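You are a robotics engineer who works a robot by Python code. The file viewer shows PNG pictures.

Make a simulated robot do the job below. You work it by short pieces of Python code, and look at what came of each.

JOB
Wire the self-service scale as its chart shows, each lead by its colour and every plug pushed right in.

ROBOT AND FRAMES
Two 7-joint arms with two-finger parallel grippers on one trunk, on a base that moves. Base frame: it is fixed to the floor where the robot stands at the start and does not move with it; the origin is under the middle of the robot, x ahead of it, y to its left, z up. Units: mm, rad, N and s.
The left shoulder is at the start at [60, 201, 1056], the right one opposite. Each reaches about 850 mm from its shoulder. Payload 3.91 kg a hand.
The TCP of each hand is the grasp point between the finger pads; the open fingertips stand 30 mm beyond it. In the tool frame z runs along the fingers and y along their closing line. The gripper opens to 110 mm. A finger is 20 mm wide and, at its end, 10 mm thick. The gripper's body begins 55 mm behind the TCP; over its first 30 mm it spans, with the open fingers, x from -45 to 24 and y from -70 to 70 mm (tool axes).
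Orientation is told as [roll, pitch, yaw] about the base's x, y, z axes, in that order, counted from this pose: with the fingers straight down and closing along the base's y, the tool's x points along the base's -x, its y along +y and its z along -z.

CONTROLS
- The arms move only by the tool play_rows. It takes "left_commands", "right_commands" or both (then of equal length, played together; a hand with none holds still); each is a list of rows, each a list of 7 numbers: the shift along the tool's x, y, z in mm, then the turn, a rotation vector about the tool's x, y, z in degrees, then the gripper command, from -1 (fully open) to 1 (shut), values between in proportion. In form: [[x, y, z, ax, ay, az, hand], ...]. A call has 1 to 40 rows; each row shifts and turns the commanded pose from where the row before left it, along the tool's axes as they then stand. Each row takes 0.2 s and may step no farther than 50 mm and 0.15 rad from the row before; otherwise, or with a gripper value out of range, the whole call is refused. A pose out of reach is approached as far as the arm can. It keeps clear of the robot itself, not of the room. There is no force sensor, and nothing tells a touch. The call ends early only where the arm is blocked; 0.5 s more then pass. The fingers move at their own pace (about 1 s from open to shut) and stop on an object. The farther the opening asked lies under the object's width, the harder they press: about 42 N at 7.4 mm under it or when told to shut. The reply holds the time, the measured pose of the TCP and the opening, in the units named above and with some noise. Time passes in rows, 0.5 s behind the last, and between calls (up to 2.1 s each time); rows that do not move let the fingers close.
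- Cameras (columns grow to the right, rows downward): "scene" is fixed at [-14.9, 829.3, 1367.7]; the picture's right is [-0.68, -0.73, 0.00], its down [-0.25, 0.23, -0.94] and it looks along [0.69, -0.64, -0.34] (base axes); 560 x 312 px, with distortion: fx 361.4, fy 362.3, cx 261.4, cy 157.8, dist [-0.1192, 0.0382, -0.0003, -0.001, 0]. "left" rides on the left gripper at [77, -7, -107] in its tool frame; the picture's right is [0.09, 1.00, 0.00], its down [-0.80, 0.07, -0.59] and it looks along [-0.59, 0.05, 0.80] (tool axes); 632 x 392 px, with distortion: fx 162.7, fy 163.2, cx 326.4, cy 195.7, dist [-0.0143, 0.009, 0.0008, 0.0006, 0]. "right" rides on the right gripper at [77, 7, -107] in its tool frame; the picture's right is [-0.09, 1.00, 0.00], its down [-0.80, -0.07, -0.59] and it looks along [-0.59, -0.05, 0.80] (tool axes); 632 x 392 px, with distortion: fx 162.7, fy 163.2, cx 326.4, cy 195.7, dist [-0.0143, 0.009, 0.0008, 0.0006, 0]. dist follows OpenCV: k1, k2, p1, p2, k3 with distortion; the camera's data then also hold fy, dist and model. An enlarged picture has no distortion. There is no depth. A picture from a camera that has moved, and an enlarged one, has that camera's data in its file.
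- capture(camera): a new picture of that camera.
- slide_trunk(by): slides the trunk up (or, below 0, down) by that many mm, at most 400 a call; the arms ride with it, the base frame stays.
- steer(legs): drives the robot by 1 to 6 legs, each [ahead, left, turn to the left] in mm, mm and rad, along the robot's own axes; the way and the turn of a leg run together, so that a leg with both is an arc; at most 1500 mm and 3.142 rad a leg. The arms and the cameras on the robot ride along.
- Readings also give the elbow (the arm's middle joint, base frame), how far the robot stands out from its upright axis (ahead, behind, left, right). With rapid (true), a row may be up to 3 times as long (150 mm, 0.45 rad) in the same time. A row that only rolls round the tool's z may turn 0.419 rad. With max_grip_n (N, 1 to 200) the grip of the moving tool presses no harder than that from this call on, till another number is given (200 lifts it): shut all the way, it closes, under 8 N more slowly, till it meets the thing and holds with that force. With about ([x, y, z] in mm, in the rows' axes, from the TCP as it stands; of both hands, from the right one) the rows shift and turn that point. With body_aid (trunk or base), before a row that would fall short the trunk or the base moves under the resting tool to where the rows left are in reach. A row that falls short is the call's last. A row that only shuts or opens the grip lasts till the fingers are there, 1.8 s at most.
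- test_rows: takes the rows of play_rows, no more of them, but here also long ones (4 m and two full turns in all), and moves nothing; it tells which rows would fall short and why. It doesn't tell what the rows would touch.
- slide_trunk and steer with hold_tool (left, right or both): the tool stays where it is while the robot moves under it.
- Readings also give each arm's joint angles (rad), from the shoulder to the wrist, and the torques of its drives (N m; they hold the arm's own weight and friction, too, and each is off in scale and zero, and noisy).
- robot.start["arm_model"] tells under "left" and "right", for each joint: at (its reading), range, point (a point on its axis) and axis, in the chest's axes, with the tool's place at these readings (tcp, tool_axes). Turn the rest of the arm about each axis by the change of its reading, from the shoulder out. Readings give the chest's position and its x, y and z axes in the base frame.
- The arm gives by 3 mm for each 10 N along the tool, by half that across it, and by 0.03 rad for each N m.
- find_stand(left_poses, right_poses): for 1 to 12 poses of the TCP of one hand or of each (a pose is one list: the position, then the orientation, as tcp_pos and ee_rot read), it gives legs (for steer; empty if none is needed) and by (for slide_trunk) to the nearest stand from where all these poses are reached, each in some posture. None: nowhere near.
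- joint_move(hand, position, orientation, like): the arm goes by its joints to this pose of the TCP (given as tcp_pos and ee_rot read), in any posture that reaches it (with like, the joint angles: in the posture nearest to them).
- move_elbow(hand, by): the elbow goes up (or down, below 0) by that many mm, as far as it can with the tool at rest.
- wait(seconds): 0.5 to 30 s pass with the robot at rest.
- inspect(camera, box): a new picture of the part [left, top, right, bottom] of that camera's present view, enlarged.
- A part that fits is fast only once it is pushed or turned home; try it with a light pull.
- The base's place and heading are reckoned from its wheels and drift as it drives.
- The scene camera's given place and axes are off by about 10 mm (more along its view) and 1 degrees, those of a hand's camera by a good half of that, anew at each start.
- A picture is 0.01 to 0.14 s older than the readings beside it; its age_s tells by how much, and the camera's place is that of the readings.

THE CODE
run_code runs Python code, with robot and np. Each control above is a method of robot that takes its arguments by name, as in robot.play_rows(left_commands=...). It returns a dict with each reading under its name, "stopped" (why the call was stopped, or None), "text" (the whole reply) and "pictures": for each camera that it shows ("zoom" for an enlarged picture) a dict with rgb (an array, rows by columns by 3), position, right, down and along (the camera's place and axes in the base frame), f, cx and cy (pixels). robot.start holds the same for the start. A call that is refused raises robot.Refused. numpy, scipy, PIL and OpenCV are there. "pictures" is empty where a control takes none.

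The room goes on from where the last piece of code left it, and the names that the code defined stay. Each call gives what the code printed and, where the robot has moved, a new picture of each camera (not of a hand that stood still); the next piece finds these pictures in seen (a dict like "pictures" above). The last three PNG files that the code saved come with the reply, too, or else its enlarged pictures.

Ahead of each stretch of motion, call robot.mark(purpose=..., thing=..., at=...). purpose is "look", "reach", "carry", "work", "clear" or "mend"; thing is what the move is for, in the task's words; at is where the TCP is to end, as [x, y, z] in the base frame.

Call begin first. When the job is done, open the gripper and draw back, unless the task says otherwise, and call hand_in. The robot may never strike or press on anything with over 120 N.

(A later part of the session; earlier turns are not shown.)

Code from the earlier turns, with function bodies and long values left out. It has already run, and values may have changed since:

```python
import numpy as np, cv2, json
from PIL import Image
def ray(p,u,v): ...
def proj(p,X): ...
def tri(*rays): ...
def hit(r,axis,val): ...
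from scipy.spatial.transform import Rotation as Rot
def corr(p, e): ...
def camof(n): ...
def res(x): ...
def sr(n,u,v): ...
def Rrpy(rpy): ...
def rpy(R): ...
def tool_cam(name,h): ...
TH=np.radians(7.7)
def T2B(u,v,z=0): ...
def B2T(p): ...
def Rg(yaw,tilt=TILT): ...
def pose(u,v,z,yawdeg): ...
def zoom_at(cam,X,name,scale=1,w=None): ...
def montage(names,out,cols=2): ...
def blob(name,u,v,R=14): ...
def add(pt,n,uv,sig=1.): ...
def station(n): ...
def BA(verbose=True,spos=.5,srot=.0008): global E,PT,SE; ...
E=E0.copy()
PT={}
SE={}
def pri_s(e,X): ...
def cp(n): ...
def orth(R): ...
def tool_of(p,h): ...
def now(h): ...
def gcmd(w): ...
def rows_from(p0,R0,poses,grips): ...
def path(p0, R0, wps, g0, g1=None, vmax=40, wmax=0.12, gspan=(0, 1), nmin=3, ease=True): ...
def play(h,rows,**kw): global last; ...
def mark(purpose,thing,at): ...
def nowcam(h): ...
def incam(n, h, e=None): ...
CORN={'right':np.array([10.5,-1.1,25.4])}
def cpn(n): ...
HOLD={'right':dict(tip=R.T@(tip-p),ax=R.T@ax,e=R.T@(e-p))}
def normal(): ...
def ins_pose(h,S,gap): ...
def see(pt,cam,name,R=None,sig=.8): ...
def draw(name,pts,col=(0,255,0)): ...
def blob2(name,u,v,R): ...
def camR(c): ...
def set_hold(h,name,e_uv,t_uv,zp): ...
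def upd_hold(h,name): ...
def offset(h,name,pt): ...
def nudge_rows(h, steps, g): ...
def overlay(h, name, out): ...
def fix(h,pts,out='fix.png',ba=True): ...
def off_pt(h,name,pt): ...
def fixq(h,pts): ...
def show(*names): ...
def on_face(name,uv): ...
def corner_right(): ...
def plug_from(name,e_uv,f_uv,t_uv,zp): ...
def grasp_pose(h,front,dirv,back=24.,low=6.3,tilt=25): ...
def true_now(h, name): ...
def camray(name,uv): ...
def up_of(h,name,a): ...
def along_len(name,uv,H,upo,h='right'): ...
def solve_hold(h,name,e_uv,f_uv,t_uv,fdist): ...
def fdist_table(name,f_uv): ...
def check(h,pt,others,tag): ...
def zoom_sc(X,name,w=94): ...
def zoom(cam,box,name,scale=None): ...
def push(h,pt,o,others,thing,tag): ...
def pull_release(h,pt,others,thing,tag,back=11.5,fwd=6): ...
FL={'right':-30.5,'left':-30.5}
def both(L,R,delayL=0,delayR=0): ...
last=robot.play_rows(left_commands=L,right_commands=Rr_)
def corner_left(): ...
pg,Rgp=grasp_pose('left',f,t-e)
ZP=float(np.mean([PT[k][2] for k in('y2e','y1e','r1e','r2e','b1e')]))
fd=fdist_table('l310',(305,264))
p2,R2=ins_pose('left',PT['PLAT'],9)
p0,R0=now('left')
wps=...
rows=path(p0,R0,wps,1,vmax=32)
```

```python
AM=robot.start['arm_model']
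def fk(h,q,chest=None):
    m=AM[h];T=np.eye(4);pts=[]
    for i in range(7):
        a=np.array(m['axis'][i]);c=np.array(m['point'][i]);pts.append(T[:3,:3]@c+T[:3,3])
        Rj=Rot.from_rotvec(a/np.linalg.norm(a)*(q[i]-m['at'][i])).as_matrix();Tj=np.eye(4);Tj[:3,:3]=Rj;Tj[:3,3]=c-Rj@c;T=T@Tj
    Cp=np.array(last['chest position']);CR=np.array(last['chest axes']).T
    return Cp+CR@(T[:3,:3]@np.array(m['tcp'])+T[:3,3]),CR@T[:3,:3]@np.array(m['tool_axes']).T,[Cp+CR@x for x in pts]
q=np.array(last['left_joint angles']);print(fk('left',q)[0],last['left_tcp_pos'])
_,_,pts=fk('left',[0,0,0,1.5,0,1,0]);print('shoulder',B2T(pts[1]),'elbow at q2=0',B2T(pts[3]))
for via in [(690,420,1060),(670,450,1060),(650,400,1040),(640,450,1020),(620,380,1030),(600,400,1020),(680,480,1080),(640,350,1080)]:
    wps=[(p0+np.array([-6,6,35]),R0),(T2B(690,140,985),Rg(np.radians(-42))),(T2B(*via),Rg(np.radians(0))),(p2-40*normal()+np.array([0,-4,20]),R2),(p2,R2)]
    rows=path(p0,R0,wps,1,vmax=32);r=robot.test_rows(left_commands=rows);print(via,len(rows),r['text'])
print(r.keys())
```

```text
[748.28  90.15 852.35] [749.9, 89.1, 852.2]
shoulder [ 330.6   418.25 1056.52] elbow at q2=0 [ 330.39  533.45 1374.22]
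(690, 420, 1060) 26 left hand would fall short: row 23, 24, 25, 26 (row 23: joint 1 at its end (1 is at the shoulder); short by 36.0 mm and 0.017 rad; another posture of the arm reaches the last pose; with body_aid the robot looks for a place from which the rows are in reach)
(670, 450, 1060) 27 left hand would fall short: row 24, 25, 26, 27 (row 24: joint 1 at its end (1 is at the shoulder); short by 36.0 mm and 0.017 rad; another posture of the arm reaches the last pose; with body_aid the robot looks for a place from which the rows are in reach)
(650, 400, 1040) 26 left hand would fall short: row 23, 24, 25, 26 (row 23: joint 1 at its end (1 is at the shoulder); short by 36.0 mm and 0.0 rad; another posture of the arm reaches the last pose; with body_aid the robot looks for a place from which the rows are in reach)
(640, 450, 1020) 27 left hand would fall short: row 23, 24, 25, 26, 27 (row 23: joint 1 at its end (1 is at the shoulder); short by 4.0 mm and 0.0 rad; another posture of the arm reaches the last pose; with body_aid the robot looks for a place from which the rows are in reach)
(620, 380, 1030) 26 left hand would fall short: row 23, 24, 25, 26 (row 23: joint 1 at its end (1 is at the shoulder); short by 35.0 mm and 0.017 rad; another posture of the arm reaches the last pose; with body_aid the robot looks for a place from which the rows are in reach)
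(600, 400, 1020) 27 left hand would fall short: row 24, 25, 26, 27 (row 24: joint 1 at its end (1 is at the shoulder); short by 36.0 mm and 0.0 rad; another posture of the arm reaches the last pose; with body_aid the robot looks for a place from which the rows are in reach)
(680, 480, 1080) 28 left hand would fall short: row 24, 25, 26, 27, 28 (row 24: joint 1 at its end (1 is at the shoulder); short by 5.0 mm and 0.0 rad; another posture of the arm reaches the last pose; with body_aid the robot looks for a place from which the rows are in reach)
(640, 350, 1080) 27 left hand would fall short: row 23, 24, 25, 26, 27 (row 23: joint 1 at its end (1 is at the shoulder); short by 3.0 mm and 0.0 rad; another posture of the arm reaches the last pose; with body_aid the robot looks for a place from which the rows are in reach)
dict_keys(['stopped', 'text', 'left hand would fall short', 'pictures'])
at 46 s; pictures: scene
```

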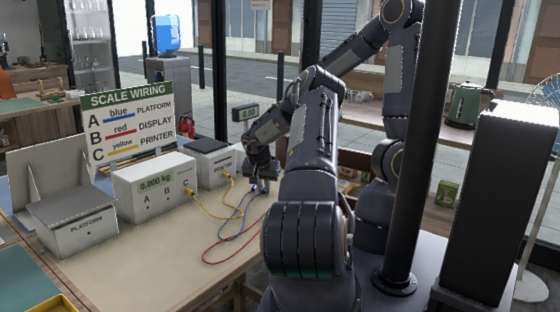

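```python
LIM=np.array(AM['left']['range'])
def ik(h,p,R,q0,iters=30,w=None):
    q=np.array(q0,float)
    def err(q):
        pp,RR,_=fk(h,q);return np.r_[(p-pp)/300,Rot.from_matrix(R@RR.T).as_rotvec()]
    for i in range(iters):
        e=err(q)
        if np.abs(e).max()<1e-5: break
        J=np.array([(e-err(q+1e-5*np.eye(7)[k]))/1e-5 for k in range(7)]).T
        dq=J.T@np.linalg.solve(J@J.T+1e-5*np.eye(6),e);q=q+dq*min(1,.3/np.abs(dq).max())
    return q,np.abs(err(q)).max()
def follow(h,q,p0,R0,rows):
    for r in rows:
        p0=p0+R0@np.array(r[:3]);R0=R0@Rot.from_rotvec(np.radians(r[3:6])).as_matrix();q,e=ik(h,p0,R0,q)
    return q
HOOK=T2B(660,245,824)
pE=p2-35*normal()+np.array([0,0,45])
fam=[]
for q1 in np.arange(-1.2,1.3,.2):
    qq,e=ik('left',pE,R2,[q1,.8,q1*.7,1.6,0,.3,0])
    if e<1e-3 and (qq>LIM[:,0]).all() and (qq<LIM[:,1]).all(): fam.append(qq);print(qq,B2T(fk('left',qq)[2][3]))
def score(qa,qb):
    Ps=[]
    for t in np.linspace(0,1,15):
        p,R,_=fk('left',qa+(qb-qa)*t);Ps.append(p+R@HOLD['left']['e'])
    Ps=np.array(Ps);return np.linalg.norm(Ps-HOOK,axis=1).max(),np.linalg.norm(np.diff(Ps,axis=0),axis=1).sum(),np.array([B2T(x) for x in Ps])
for M,yw in [((700,60,930),-50),((690,140,985),-42),((660,250,1000),-25),((640,330,1030),-10),((640,420,1040),0)]:
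    r_=path(p0,R0,[(p0+np.array([-6,6,35]),R0),(T2B(*M),Rg(np.radians(yw)))],1,vmax=32);qM=follow('left',q,p0,R0,r_)
    sc=[score(qM,f_) for f_ in fam];k=int(np.argmin([s[0] for s in sc]))
    print(M,qM,[round(s[0]) for s in sc],'best',fam[k],round(sc[k][1]));print(sc[k][2][::2].round().tolist())
```

```text
[-0.27  0.54 -0.56  1.85  0.09  0.33 -0.31] [ 496.77  473.88 1345.48]
[-0.26  0.53 -0.53  1.85  0.05  0.33 -0.28] [ 496.05  477.22 1345.23]
[-0.24  0.53 -0.51  1.85  0.01  0.33 -0.24] [ 495.28  480.87 1344.9 ]
[-0.21  0.52 -0.48  1.85 -0.04  0.33 -0.2 ] [ 494.33  485.39 1344.43]
[-0.19  0.51 -0.44  1.85 -0.1   0.33 -0.15] [ 493.29  490.43 1343.8 ]
[-0.15  0.51 -0.39  1.85 -0.17  0.33 -0.09] [ 492.12  496.2  1342.95]
[-0.12  0.5  -0.35  1.85 -0.24  0.34 -0.03] [ 490.87  502.47 1341.88]
[-0.07  0.49 -0.29  1.85 -0.32  0.34  0.04] [ 489.56  509.21 1340.54]
[-0.03  0.49 -0.23  1.85 -0.39  0.35  0.1 ] [ 488.22  516.25 1338.94]
[ 0.02  0.48 -0.17  1.85 -0.47  0.36  0.16] [ 486.91  523.35 1337.11]
[ 0.07  0.48 -0.11  1.85 -0.55  0.37  0.23] [ 485.5   531.23 1334.83]
[ 0.12  0.48 -0.04  1.85 -0.62  0.39  0.29] [ 484.23  538.5  1332.48]
[ 0.17  0.48  0.03  1.85 -0.69  0.41  0.34] [ 482.89  546.5  1329.61]
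(700, 60, 930) [ 1.83 -1.11  2.27  1.68  1.11  0.68 -1.1 ] [497, 495, 494, 492, 489, 486, 483, 479, 475, 471, 465, 460, 455] best [ 0.17  0.48  0.03  1.85 -0.69  0.41  0.34] 910
[[694.0, 69.0, 906.0], [735.0, 116.0, 1067.0], [744.0, 200.0, 1196.0], [751.0, 307.0, 1255.0], [769.0, 405.0, 1232.0], [793.0, 468.0, 1145.0], [801.0, 494.0, 1026.0], [784.0, 504.0, 908.0]]
(690, 140, 985) [ 1.73 -0.92  2.08  1.87  1.01  0.72 -1.04] [433, 432, 430, 428, 426, 424, 422, 419, 416, 413, 409, 406, 401] best [ 0.17  0.48  0.03  1.85 -0.69  0.41  0.34] 697
[[683.0, 148.0, 961.0], [712.0, 197.0, 1081.0], [725.0, 268.0, 1166.0], [739.0, 350.0, 1196.0], [759.0, 421.0, 1168.0], [780.0, 468.0, 1096.0], [790.0, 491.0, 1001.0], [784.0, 504.0, 908.0]]
(660, 250, 1000) [ 1.57 -0.77  1.8   2.14  0.94  0.65 -0.94] [359, 358, 357, 356, 355, 354, 353, 352, 350, 348, 346, 343, 341] best [ 0.17  0.48  0.03  1.85 -0.69  0.41  0.34] 490
[[651.0, 256.0, 976.0], [676.0, 287.0, 1056.0], [694.0, 333.0, 1108.0], [714.0, 385.0, 1122.0], [737.0, 432.0, 1099.0], [759.0, 466.0, 1046.0], [776.0, 487.0, 977.0], [784.0, 504.0, 908.0]]
(640, 330, 1030) [ 1.4  -0.74  1.44  2.24  0.79  0.72 -0.77] [339, 338, 338, 337, 337, 336, 335, 335, 334, 333, 332, 331, 329] best [ 0.17  0.48  0.03  1.85 -0.69  0.41  0.34] 381
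[[630.0, 334.0, 1006.0], [649.0, 358.0, 1058.0], [668.0, 393.0, 1087.0], [691.0, 430.0, 1089.0], [717.0, 462.0, 1065.0], [743.0, 484.0, 1021.0], [766.0, 497.0, 965.0], [784.0, 504.0, 908.0]]
(640, 420, 1040) [ 1.47 -0.69  1.21  2.25  0.71  0.74 -0.83] [348, 348, 348, 348, 348, 348, 348, 347, 347, 346, 345, 345, 344] best [ 0.17  0.48  0.03  1.85 -0.69  0.41  0.34] 302
[[629.0, 422.0, 1016.0], [643.0, 442.0, 1051.0], [659.0, 467.0, 1066.0], [680.0, 491.0, 1061.0], [705.0, 508.0, 1038.0], [733.0, 516.0, 1000.0], [759.0, 514.0, 954.0], [784.0, 504.0, 908.0]]
at 46 s; pictures: none, as the robot has not moved
```

```python
pE,R2=ins_pose('left',PT['PLAT'],18)
wps=[(p0+np.array([-6,6,35]),R0),(T2B(690,130,970),Rg(np.radians(-42))),(T2B(650,295,1005),Rg(np.radians(-18)))]
rows=path(p0,R0,wps,1,vmax=34);print(len(rows),robot.test_rows(left_commands=rows)['text'])
mark('carry','blue lead, plug for PLATFORM',pE)
play('left',rows)
qM=np.array(last['left_joint angles']);fam=[]
for q1 in np.arange(0,1.6,.2):
    qq,e=ik('left',pE,R2,[q1,.8,q1*.7,1.6,0,.3,0])
    if e<1e-3: fam.append(qq);s=score(qM,qq);print(qq,round(s[0]),round(s[1]))
print(score(qM,fam[5])[2].round().tolist())
zoom('scene',[170,165,290,270],'s320');show('s320')
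```

```text
14 every row is in reach
stopped None t 49.2 tcp [ 601.9  380.6 1003.7] cam-tcp [ 604.13  380.78 1005.39] rpy [ -0.23 -25.22 -17.67] w 13.8 
 q [1.513, -0.726, 1.648, 2.231, 0.895, 0.634, -0.908] tq [-2.26, 3.85, -2.25, -4.43, 0.28, -0.31, -0.06] elbow [275.0, 335.5, 1370.9]
[-0.05  0.65 -0.31  1.77 -0.21  0.26 -0.05] 340 503
[-0.02  0.64 -0.28  1.77 -0.28  0.26  0.01] 340 501
[ 0.    0.64 -0.24  1.77 -0.36  0.27  0.07] 339 498
[ 0.03  0.64 -0.2   1.77 -0.43  0.28  0.14] 338 495
[ 0.06  0.63 -0.17  1.77 -0.5   0.28  0.19] 338 492
[ 0.08  0.63 -0.13  1.77 -0.56  0.29  0.24] 337 490
[ 0.11  0.63 -0.1   1.77 -0.61  0.3   0.29] 336 488
[ 0.13  0.63 -0.07  1.77 -0.65  0.31  0.32] 335 486
[[639.0, 300.0, 981.0], [656.0, 310.0, 1021.0], [671.0, 325.0, 1056.0], [684.0, 345.0, 1083.0], [696.0, 367.0, 1100.0], [710.0, 391.0, 1107.0], [724.0, 414.0, 1104.0], [739.0, 435.0, 1091.0], [754.0, 452.0, 1069.0], [769.0, 466.0, 1040.0], [781.0, 477.0, 1006.0], [791.0, 485.0, 969.0], [799.0, 491.0, 931.0], [805.0, 498.0, 895.0], [810.0, 504.0, 863.0]]
at 49 s; pictures: scene, left, v_s320.png
```

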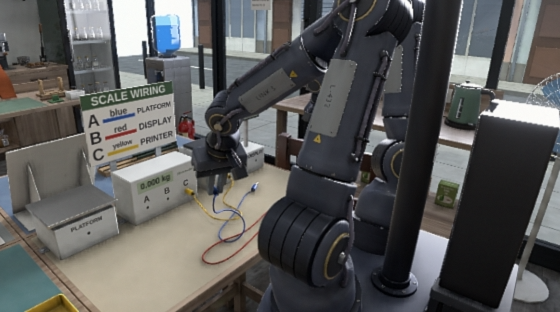

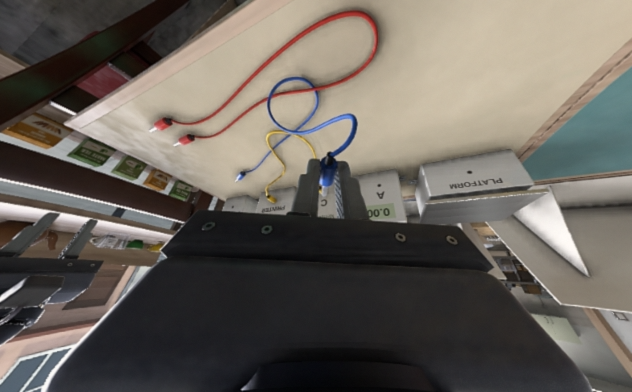

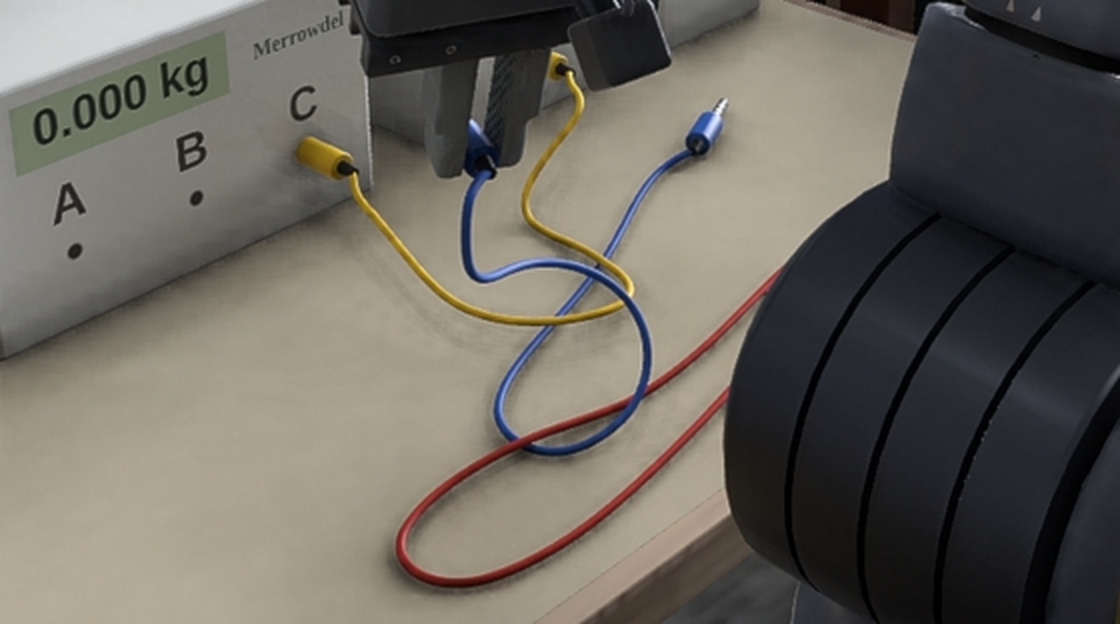

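```python
pM=pE-16*normal()+np.array([0,-8,50])
qq,e=ik('left',pM,R2,fam[4]);print(qq,e,score(qM,qq)[0])
mark('carry','blue lead, plug for PLATFORM',pE)
last=robot.joint_move(hand='left',position=[float(a) for a in pM],orientation=[float(a) for a in rpy(R2)],like=[float(a) for a in qq]);print(last['text'])
nm=fix('left',['A','B'])
zoom('left',[275,142,381,208],'l330');zoom('scene',[100,165,290,290],'s330');show('l330','s330')
```

```text
[ 0.01  0.49 -0.16  1.82 -0.49  0.39  0.2 ] 3.429041426903804e-09 331.7533320611817
Traceback (most recent call last):
  File "code50", line 5, in <module>
    last=robot.joint_move(hand='left',position=[float(a) for a in pM],orientation=[float(a) for a in rpy(R2)],like=[float(a) for a in qq]);print(last['text'])
Refused: it found no way there; nothing moved
at 49 s; pictures: scene
```

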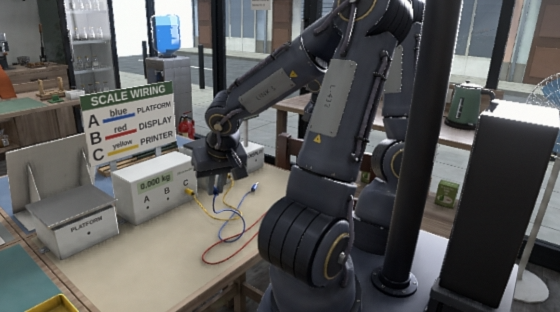

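```python
def dev(qa,qb):
    A=[fk('left',qa+(qb-qa)*t) for t in np.linspace(0,1,21)];Ps=np.array([a[0] for a in A]);d=Ps[-1]-Ps[0];L_=np.linalg.norm(d);d/=L_
    s=np.clip((Ps-Ps[0])@d,0,L_);dv=np.linalg.norm(Ps-Ps[0]-np.outer(s,d),axis=1).max()
    tl=[np.degrees(rpy(a[1])) for a in A[::5]];return round(dv),np.round(tl).tolist()
print(qM,dev(qM,qq))
for tgt in[(770,470,1060),(750,460,1060),(770,480,1020),(730,440,1080)]:
    pt_=T2B(*tgt);qt,e=ik('left',pt_,R2,qM+(qq-qM)*.8);print(tgt,qt,e,dev(qM,qt),round(score(qM,qt)[0]))
```

```text
[ 1.51 -0.73  1.65  2.23  0.9   0.63 -0.91] (158, [[-0.0, -25.0, -18.0], [-6.0, -41.0, -7.0], [-17.0, -42.0, 9.0], [-16.0, -33.0, 14.0], [0.0, -25.0, 7.0]])
(770, 470, 1060) [ 0.02  0.21  0.08  1.8  -0.53  0.75  0.28] 4.983234862234e-10 (120, [[-0.0, -25.0, -18.0], [-3.0, -36.0, -13.0], [-11.0, -38.0, -2.0], [-11.0, -32.0, 6.0], [-0.0, -25.0, 7.0]]) 336
(750, 460, 1060) [-0.    0.17  0.08  1.88 -0.55  0.74  0.33] 4.848952539238609e-09 (111, [[-0.0, -25.0, -18.0], [-3.0, -35.0, -12.0], [-10.0, -37.0, -2.0], [-10.0, -31.0, 5.0], [0.0, -25.0, 7.0]]) 325
(770, 480, 1020) [ 0.05  0.26  0.04  1.86 -0.55  0.62  0.29] 8.964686369901732e-06 (125, [[-0.0, -25.0, -18.0], [-3.0, -37.0, -11.0], [-11.0, -39.0, 1.0], [-12.0, -32.0, 8.0], [-0.0, -25.0, 7.0]]) 326
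(730, 440, 1080) [-0.05  0.1   0.12  1.91 -0.56  0.81  0.4 ] 3.0855379119195835e-07 (100, [[-0.0, -25.0, -18.0], [-3.0, -34.0, -13.0], [-9.0, -36.0, -4.0], [-10.0, -30.0, 4.0], [0.0, -25.0, 7.0]]) 321
at 49 s; pictures: none, as the robot has not moved
```

```python
pt_=T2B(755,465,1045);qt,e=ik('left',pt_,R2,qM+(qq-qM)*.8);print(qt)
try:
    last=robot.joint_move(hand='left',position=[float(a) for a in pt_],orientation=[float(a) for a in rpy(R2)],like=[float(a) for a in qt]);print(last['text'])
except robot.Refused as ex: print('refused',ex)
```

```text
[ 0.01  0.2   0.07  1.88 -0.56  0.7   0.33]
time_s: 54.0
left_tcp_pos: [686.4, 562.9, 1045.1]
left_ee_rot: [0.001, -0.435, 0.131]
left_grip_width: 13.8
left_joint angles: [0.044, 0.195, 0.11, 1.883, -0.576, 0.707, 0.351]
left_joint torques: [-3.55, -8.71, 2.22, -5.14, -0.09, -0.43, -0.02]
left_elbow: [320.8, 585.8, 1367.0]
right_tcp_pos: [669.7, -111.0, 1009.4]
right_ee_rot: [-0.001, -0.433, -1.312]
right_grip_width: 28.0
right_joint angles: [-0.574, 0.201, -0.916, 1.969, -0.754, 0.873, 1.578]
right_joint torques: [-2.94, -3.15, 1.28, -5.08, -0.32, 0.0, 0.0]
right_elbow: [394.6, -12.2, 1377.0]
trunk travel left (down, up): [-500.0, 90.0]
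robot x, y, heading: [238.1, 254.6, 0.143]
stands out: [507.0, 287.0, 385.0, 442.0]
chest position: [240.9, 251.5, 1056.2]
chest axes: [[0.9905, 0.1376, -0.0014], [-0.1376, 0.9905, 0.0001], [0.0014, 0.0001, 1.0]]
at 54 s; pictures: scene, left
```

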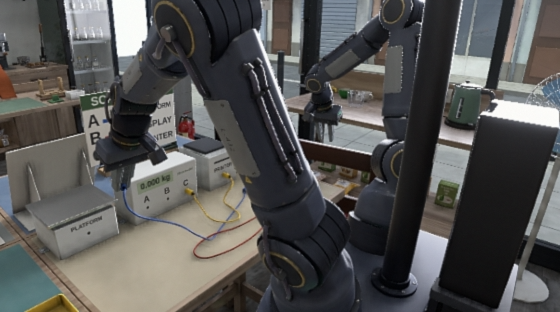

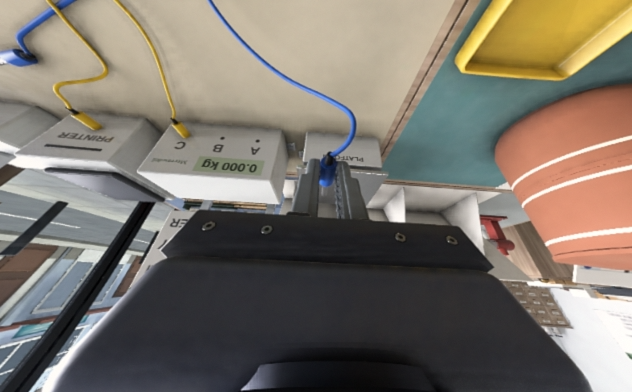

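```python
nm=fix('left',['A','B'])
zoom('left',[275,142,381,208],'l330');zoom('scene',[130,165,290,280],'s330')
upd_hold('left','l310');p2,R2=ins_pose('left',PT['PLAT'],9)
p0,R0=now('left');rows=path(p0,R0,[(p2-24*normal()+np.array([0,-3,16]),R2),(p2,R2)],1,vmax=28)
print(len(rows),robot.test_rows(left_commands=rows+nudge_rows('left',[(45,0,0)],1))['text']);show('l330','s330')
```

```text
A d px [ 0.29 -1.97] 301
B d px [-0.1  -2.08] 316
9 every row is in reach
at 54 s; pictures: scene, fix.png, v_l330.png, v_s330.png
```

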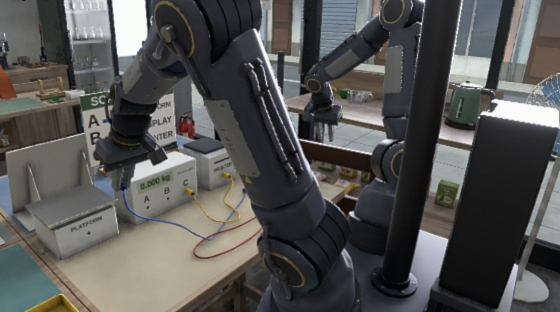

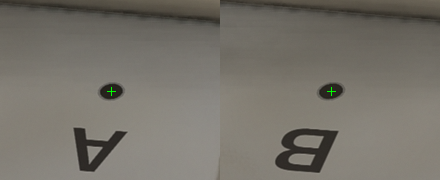

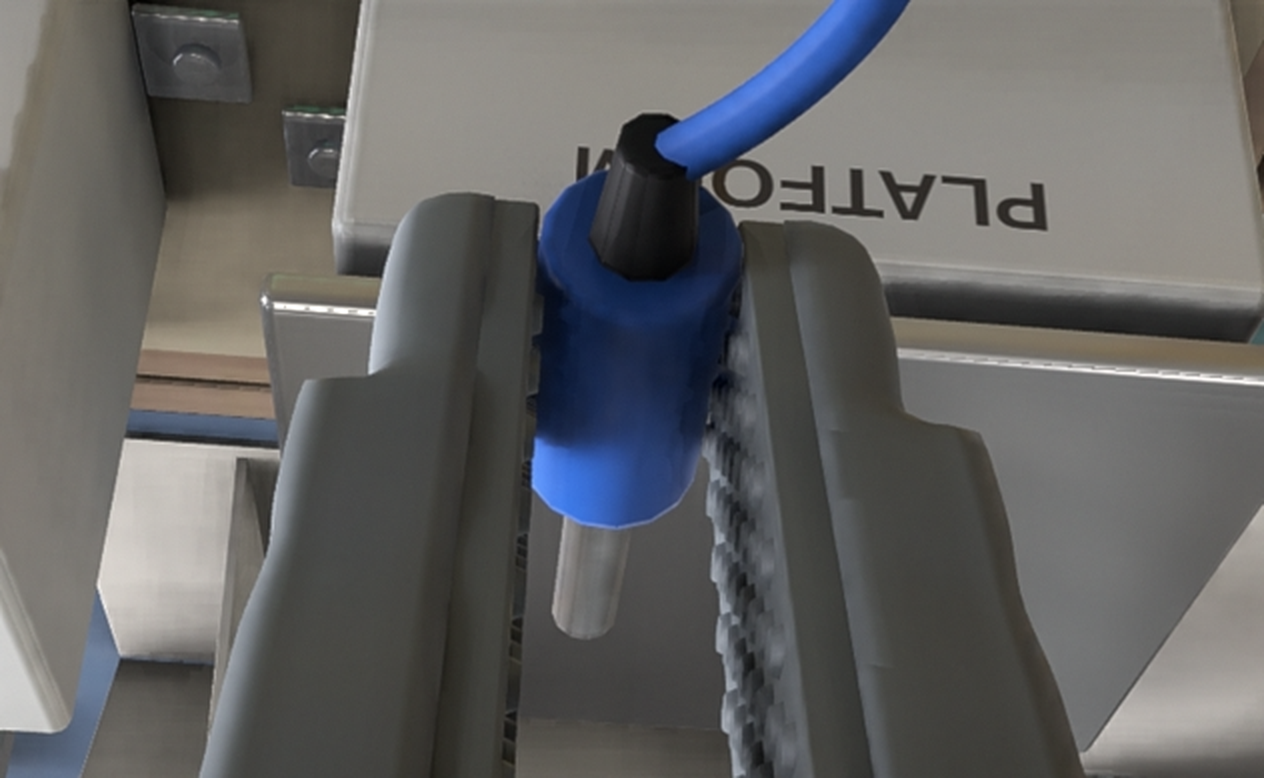

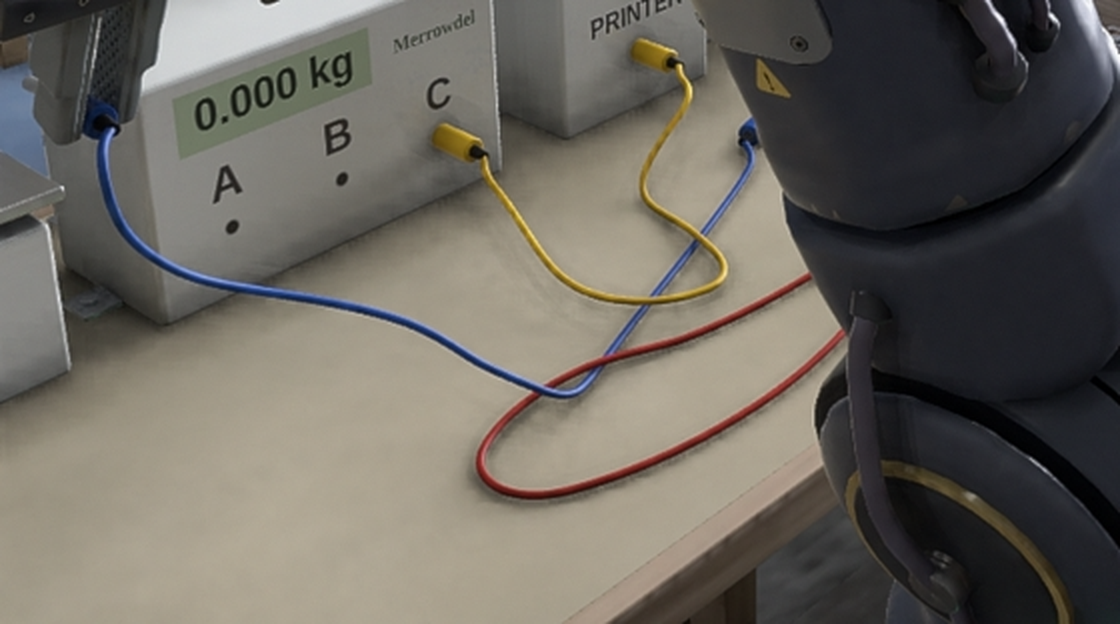

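```python
mark('carry','blue lead, plug for PLATFORM',p2)
play('left',rows)
BOX={'right':[275,148,381,214],'left':[275,142,381,208]}
def check(h,pt,others,tag):
    zoom(h,BOX[h],h[0]+tag);nm=fix(h,others)
    o=off_pt(h,nm,pt);print('gap,left,up',o);overlay(h,h[0]+tag,'ov.png')
    zoom_sc(PT[pt]-20*normal(),'s'+tag)
    ov=np.array(Image.open('ov.png').resize((545,389)));fx=np.array(Image.open('fix.png'))[:,:632]
    montage([h[0]+tag,ov,'s'+tag,fx],'chk.png');return o
o=check('left','PLAT',['A','B'],'340')
```

```text
stopped None t 56.2 tcp [754.3 611.6 887.1] cam-tcp [754.65 607.9  887.81] rpy [  0.09 -24.87   7.45] w 13.8 
 q [0.134, 0.642, -0.052, 1.738, -0.679, 0.33, 0.346] tq [-5.52, -14.34, 1.8, -3.57, -0.07, -0.44, 0.0] elbow [452.9, 605.5, 1302.1]
A d px [-17.41   0.24] 1121
B d px [-19.42   0.06] 1205
axis off (left,up) deg [ 0.06 -0.05]
gap,left,up [7.8  0.34 0.56]
at 56 s; pictures: scene, left, fix.png, ov.png, chk.png
```

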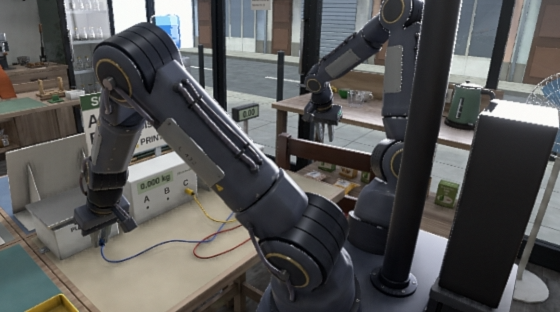

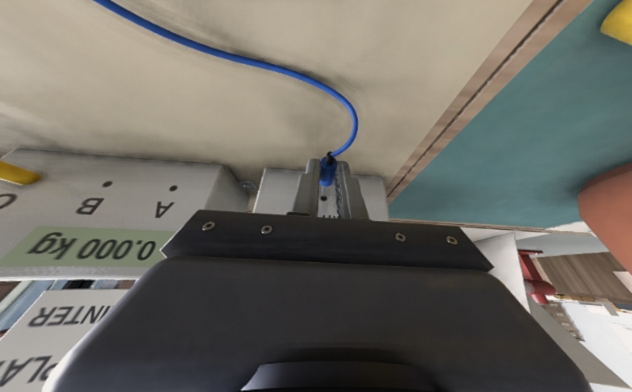

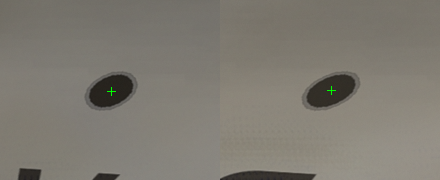

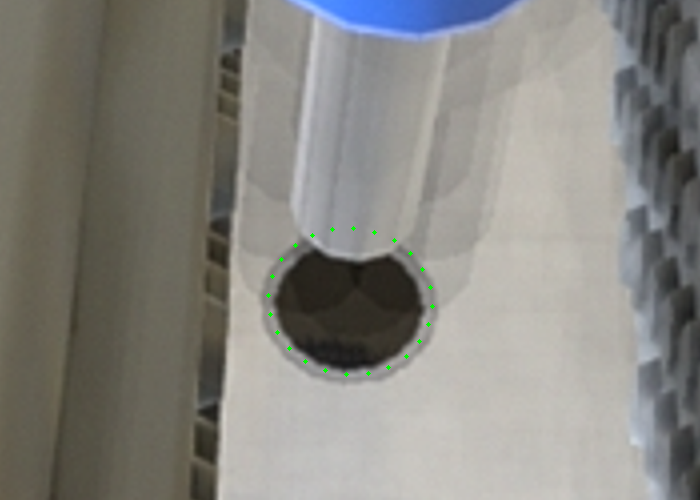

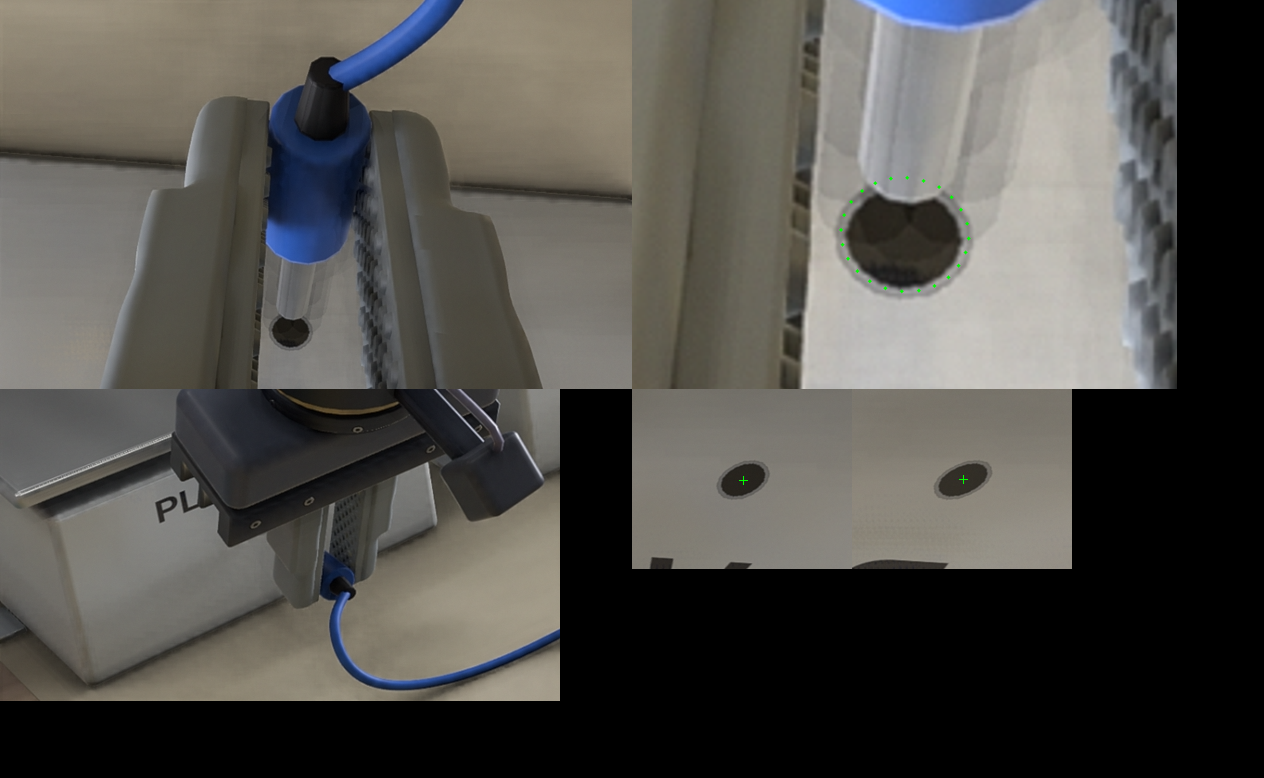

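```python
g_,ctr=overlay('left','l340','ov.png');add('PLAT','l340',proj(cp('l340'),ctr)+np.array([-1.5,4])/4,1)
BA(verbose=False,spos=.9,srot=.0012);o=off_pt('left','l340','PLAT');print(o)
def push(h,pt,o,others,thing,tag):
    p,R=now(h);n=normal();t0=last[h+'_joint torques'][5]
    mark('work',thing,p+(o[0]+30.5)*n)
    g=o[0];a=max(g-3,1)
    play(h,nudge_rows(h,[(a*.4,o[1]*.8,o[2]*.8),(a*.6,o[1]*.2,o[2]*.2),(g-a+1,0,0),(4,0,0),(4,0,0)],1))
    zoom(h,BOX[h],h[0]+tag+'a');nm=fix(h,others);o1=off_pt(h,nm,pt);dt=last[h+'_joint torques'][5]-t0
    print('started',o1,'dtq',dt)
    if o1[0]>-7 or abs(dt)>1.0 or np.abs(o1[1:]).max()>1.2: print('NOT FREE');montage([h[0]+tag+'a'],'chk.png');return False
    rem=30.5+o1[0]+9
    play(h,nudge_rows(h,[(rem*f,0,0) for f in(.15,.24,.24,.17,.12,.08)],1))
    zoom(h,BOX[h],h[0]+tag+'b');nm=fix(h,others);o2=off_pt(h,nm,pt);print('pressed',o2,'dtq',last[h+'_joint torques'][5]-t0)
    zoom_sc(PT[pt]-20*n,'s'+tag+'b');montage([h[0]+tag+'a',h[0]+tag+'b','s'+tag+'b',np.array(Image.open('fix.png'))[:,:632]],'chk.png');return True
push('left','PLAT',o,['A','B'],'blue lead, plug into PLATFORM','341')
```

```text
axis off (left,up) deg [ 0.07 -0.05]
[ 8.12 -0.03  0.21]
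stopped None t 57.7 tcp [770.1 612.  886.6] cam-tcp [771.14 611.65 888.24] rpy [  0.31 -24.92   7.47] w 13.8 
 q [0.143, 0.677, -0.031, 1.672, -0.663, 0.367, 0.328] tq [-6.38, -14.26, 2.92, -4.02, 0.05, -0.53, -0.09] elbow [459.7, 606.8, 1292.5]
A d px [-2.05 -0.48] 1301
B d px [-2.68 -1.45] 1406
axis off (left,up) deg [0.18 0.  ]
started [-8.61 -0.26 -0.43] dtq -0.09000000000000002
stopped None t 59.2 tcp [792.6 616.  886.9] cam-tcp [793.11 615.23 888.01] rpy [ -0.02 -23.92   7.44] w 13.8 
 q [0.169, 0.735, 0.019, 1.553, -0.627, 0.45, 0.272] tq [-8.19, -15.6, 5.39, -10.94, -0.25, -3.91, -0.17] elbow [477.2, 611.9, 1279.2]
A d px [-0.53 -3.28] 1552
B d px [-1.46 -3.3 ] 1716
axis off (left,up) deg [-0.   -1.01]
pressed [-30.69  -0.34   0.47] dtq -3.47
at 59 s; pictures: scene, left, ov.png, fix.png, chk.png
```

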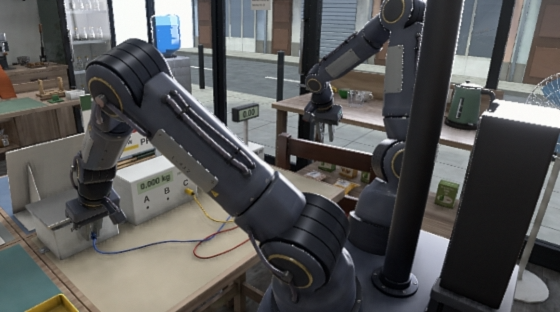

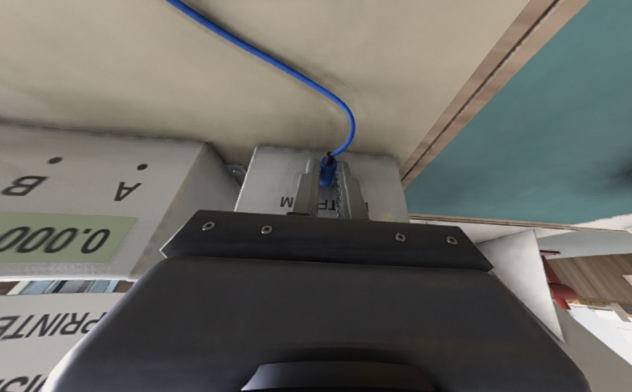

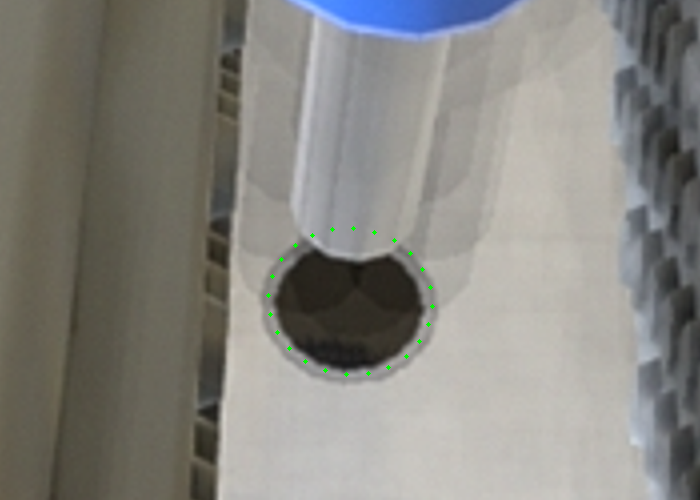

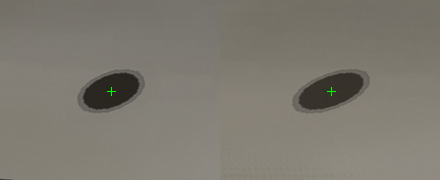

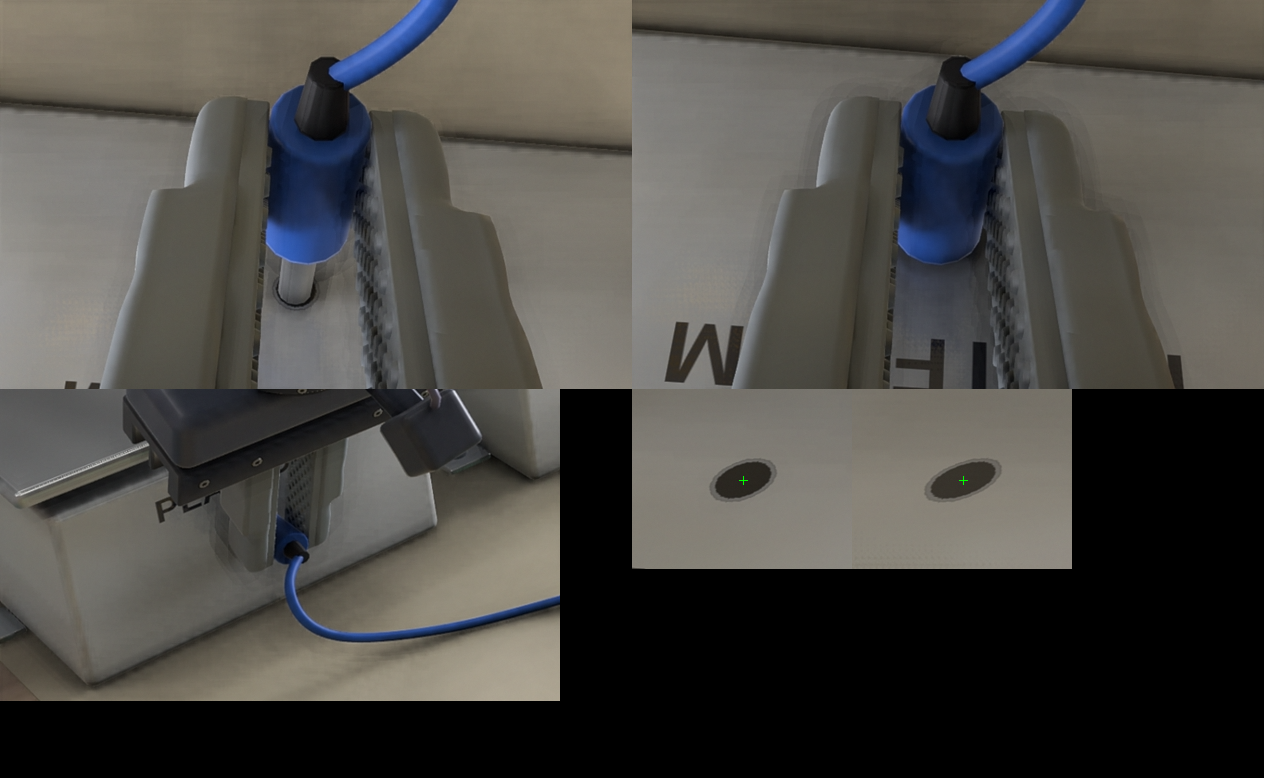

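```python
def pull_release(h,pt,others,thing,tag,back=12.5,fwd=6):
    mark('work',thing+', light pull',now(h)[0])
    play(h,nudge_rows(h,[(-back*.4,0,0),(-back*.4,0,0),(-back*.2,0,0)],1))
    zoom(h,BOX[h],h[0]+tag+'c');nm=fix(h,others);o=off_pt(h,nm,pt);print('pulled',o)
    if o[0]>FL[h]+.9: print('MOVED');montage([h[0]+tag+'c'],'chk.png');return False
    p,R=now(h);mark('clear',thing,p-45*R[:,2])
    play(h,nudge_rows(h,[(fwd*.6,0,0),(fwd*.4,0,0),(0,0,0),(0,0,0)],[1,1,1,gcmd(28)]))
    zoom(h,BOX[h],h[0]+tag+'d');zoom_sc(PT[pt]-20*normal(),'s'+tag+'d')
    montage([h[0]+tag+'c',h[0]+tag+'d','s'+tag+'d'],'chk.png');return True
FL['left']=-30.7
pull_release('left','PLAT',['A','B'],'blue lead, plug in PLATFORM','342')
zoom('scene',[170,165,290,270],'s342');show('s342')
```

```text
stopped None t 60.0 tcp [793.1 614.7 886.1] cam-tcp [792.67 614.62 886.03] rpy [ -0.16 -25.24   7.37] w 13.8 
 q [0.162, 0.717, 0.002, 1.588, -0.639, 0.401, 0.29] tq [-6.72, -14.68, 2.86, -1.24, 0.21, 0.53, -0.09] elbow [470.9, 610.3, 1284.5]
A d px [-3.17 -8.53] 1580
B d px [-5.08 -9.17] 1730
axis off (left,up) deg [-0.12  0.29]
pulled [-31.41   0.24   0.53]
stopped None t 61.1 tcp [794.3 615.1 885.6] cam-tcp [794.02 613.77 887.02] rpy [ -0.16 -24.89   7.26] w 28.6 
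 q [0.166, 0.73, 0.012, 1.567, -0.632, 0.422, 0.279] tq [-5.12, -15.2, 2.54, -4.2, 0.02, -0.46, -0.07] elbow [472.2, 610.4, 1279.2]
at 61 s; pictures: scene, left, fix.png, chk.png, v_s342.png
```

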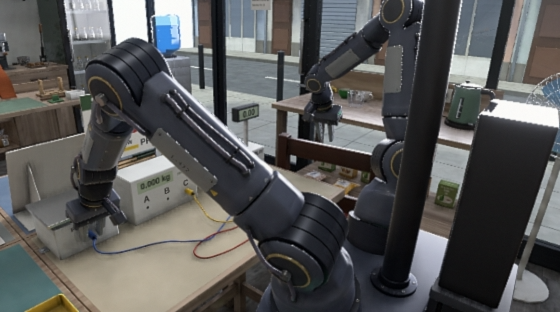

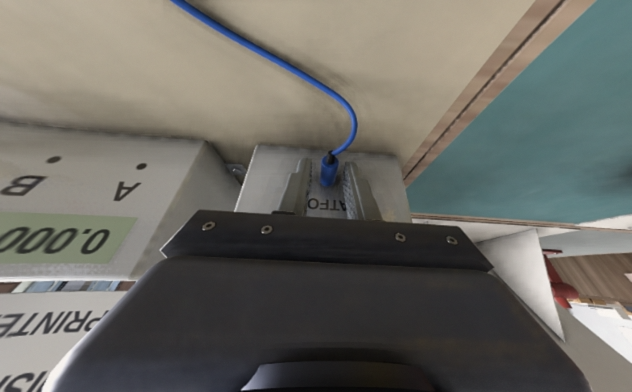

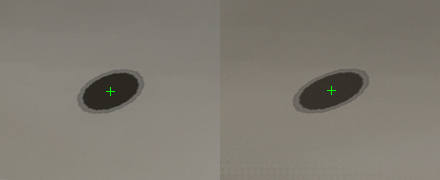

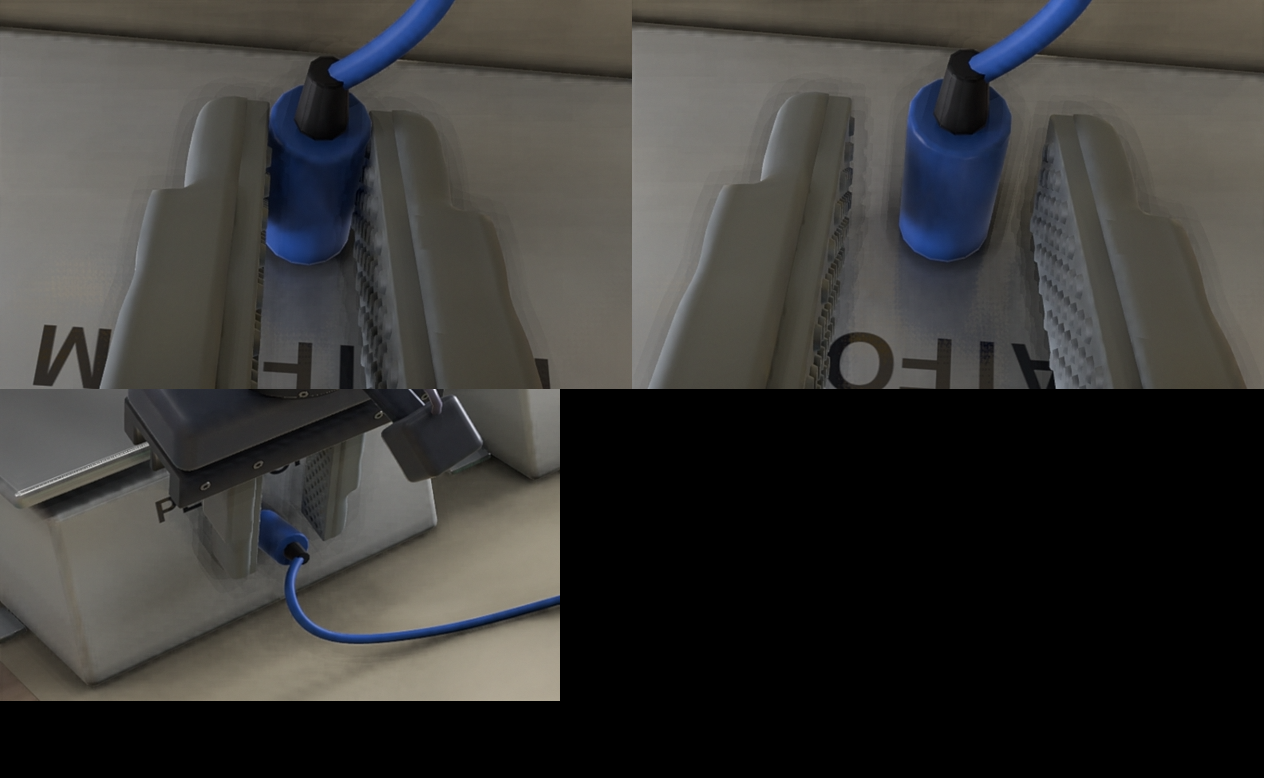

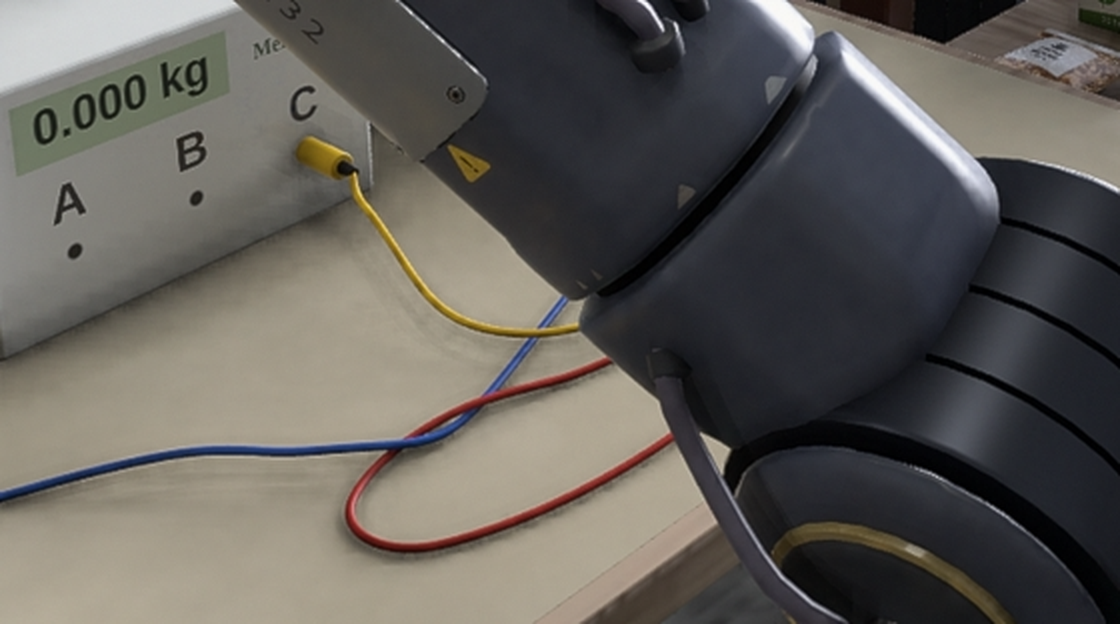

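```python
pl,Rl=now('left');parkL=T2B(580,545,1270);RparkL=Rg(TH,0)
rowsL=path(pl,Rl,[(pl-50*Rl[:,2],Rl),(parkL,RparkL)],gcmd(28),-1,gspan=(.4,1),vmax=44)
d=PT['r2t']-PT['r2e'];d[2]=0;d/=np.linalg.norm(d)
pg,Rgp=grasp_pose('right',PT['r2e']+37.5*d,d);p1=pg-75*Rgp[:,2]
pr,Rr=now('right');rowsR=path(pr,Rr,[(p1,Rgp)],gcmd(28),vmax=30)
L,Rr_=both(rowsL,rowsR,delayR=len(rowsL)-len(rowsR));print(len(rowsL),len(rowsR),p1)
r=robot.test_rows(left_commands=L+[[0,0,0,0,0,0,-1]],right_commands=Rr_+[[0,0,75,0,0,0,gcmd(28)]]);print(r['text'])
if r['text'].startswith('every'):
    mark('reach','red lead, first plug',pg)
    last=robot.play_rows(left_commands=L,right_commands=Rr_);print(last['text'])
    zoom('right',[275,110,381,176],'r400');zoom('left',[90,90,290,214],'l400');show('r400','l400')
```

```text
13 11 [652.62 112.46 920.07]
every row is in reach
time_s: 64.9
left_tcp_pos: [502.6, 619.0, 1270.8]
left_ee_rot: [0.002, 0.0, 0.132]
left_grip_width: 109.7
left_joint angles: [0.12, -0.133, 0.185, 1.367, -0.347, 1.908, -0.058]
left_joint torques: [-1.51, -5.09, 2.02, -4.82, 0.13, 0.01, 0.01]
left_elbow: [208.8, 561.1, 1371.0]
right_tcp_pos: [651.3, 111.5, 918.8]
right_ee_rot: [0.0, -0.437, -1.395]
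right_grip_width: 28.0
right_joint angles: [-0.827, 0.679, -0.653, 2.039, -0.524, 0.808, 2.197]
right_joint torques: [-4.53, -9.16, -0.89, -3.19, -0.37, 0.28, -0.08]
right_elbow: [462.9, 137.3, 1354.2]
left joints allow a turn about the tool's z of: [2.967, -3.142]
right joints allow a turn about the tool's z of: [2.269, -5.585]
trunk travel left (down, up): [-500.0, 90.0]
robot x, y, heading: [238.1, 254.6, 0.143]
stands out: [445.0, 287.0, 398.0, 298.0]
chest position: [241.4, 252.2, 1056.5]
chest axes: [[0.9905, 0.1377, -0.0012], [-0.1377, 0.9905, -0.0006], [0.0011, 0.0008, 1.0]]
at 65 s; pictures: scene, right, left, v_r400.png, v_l400.png
```

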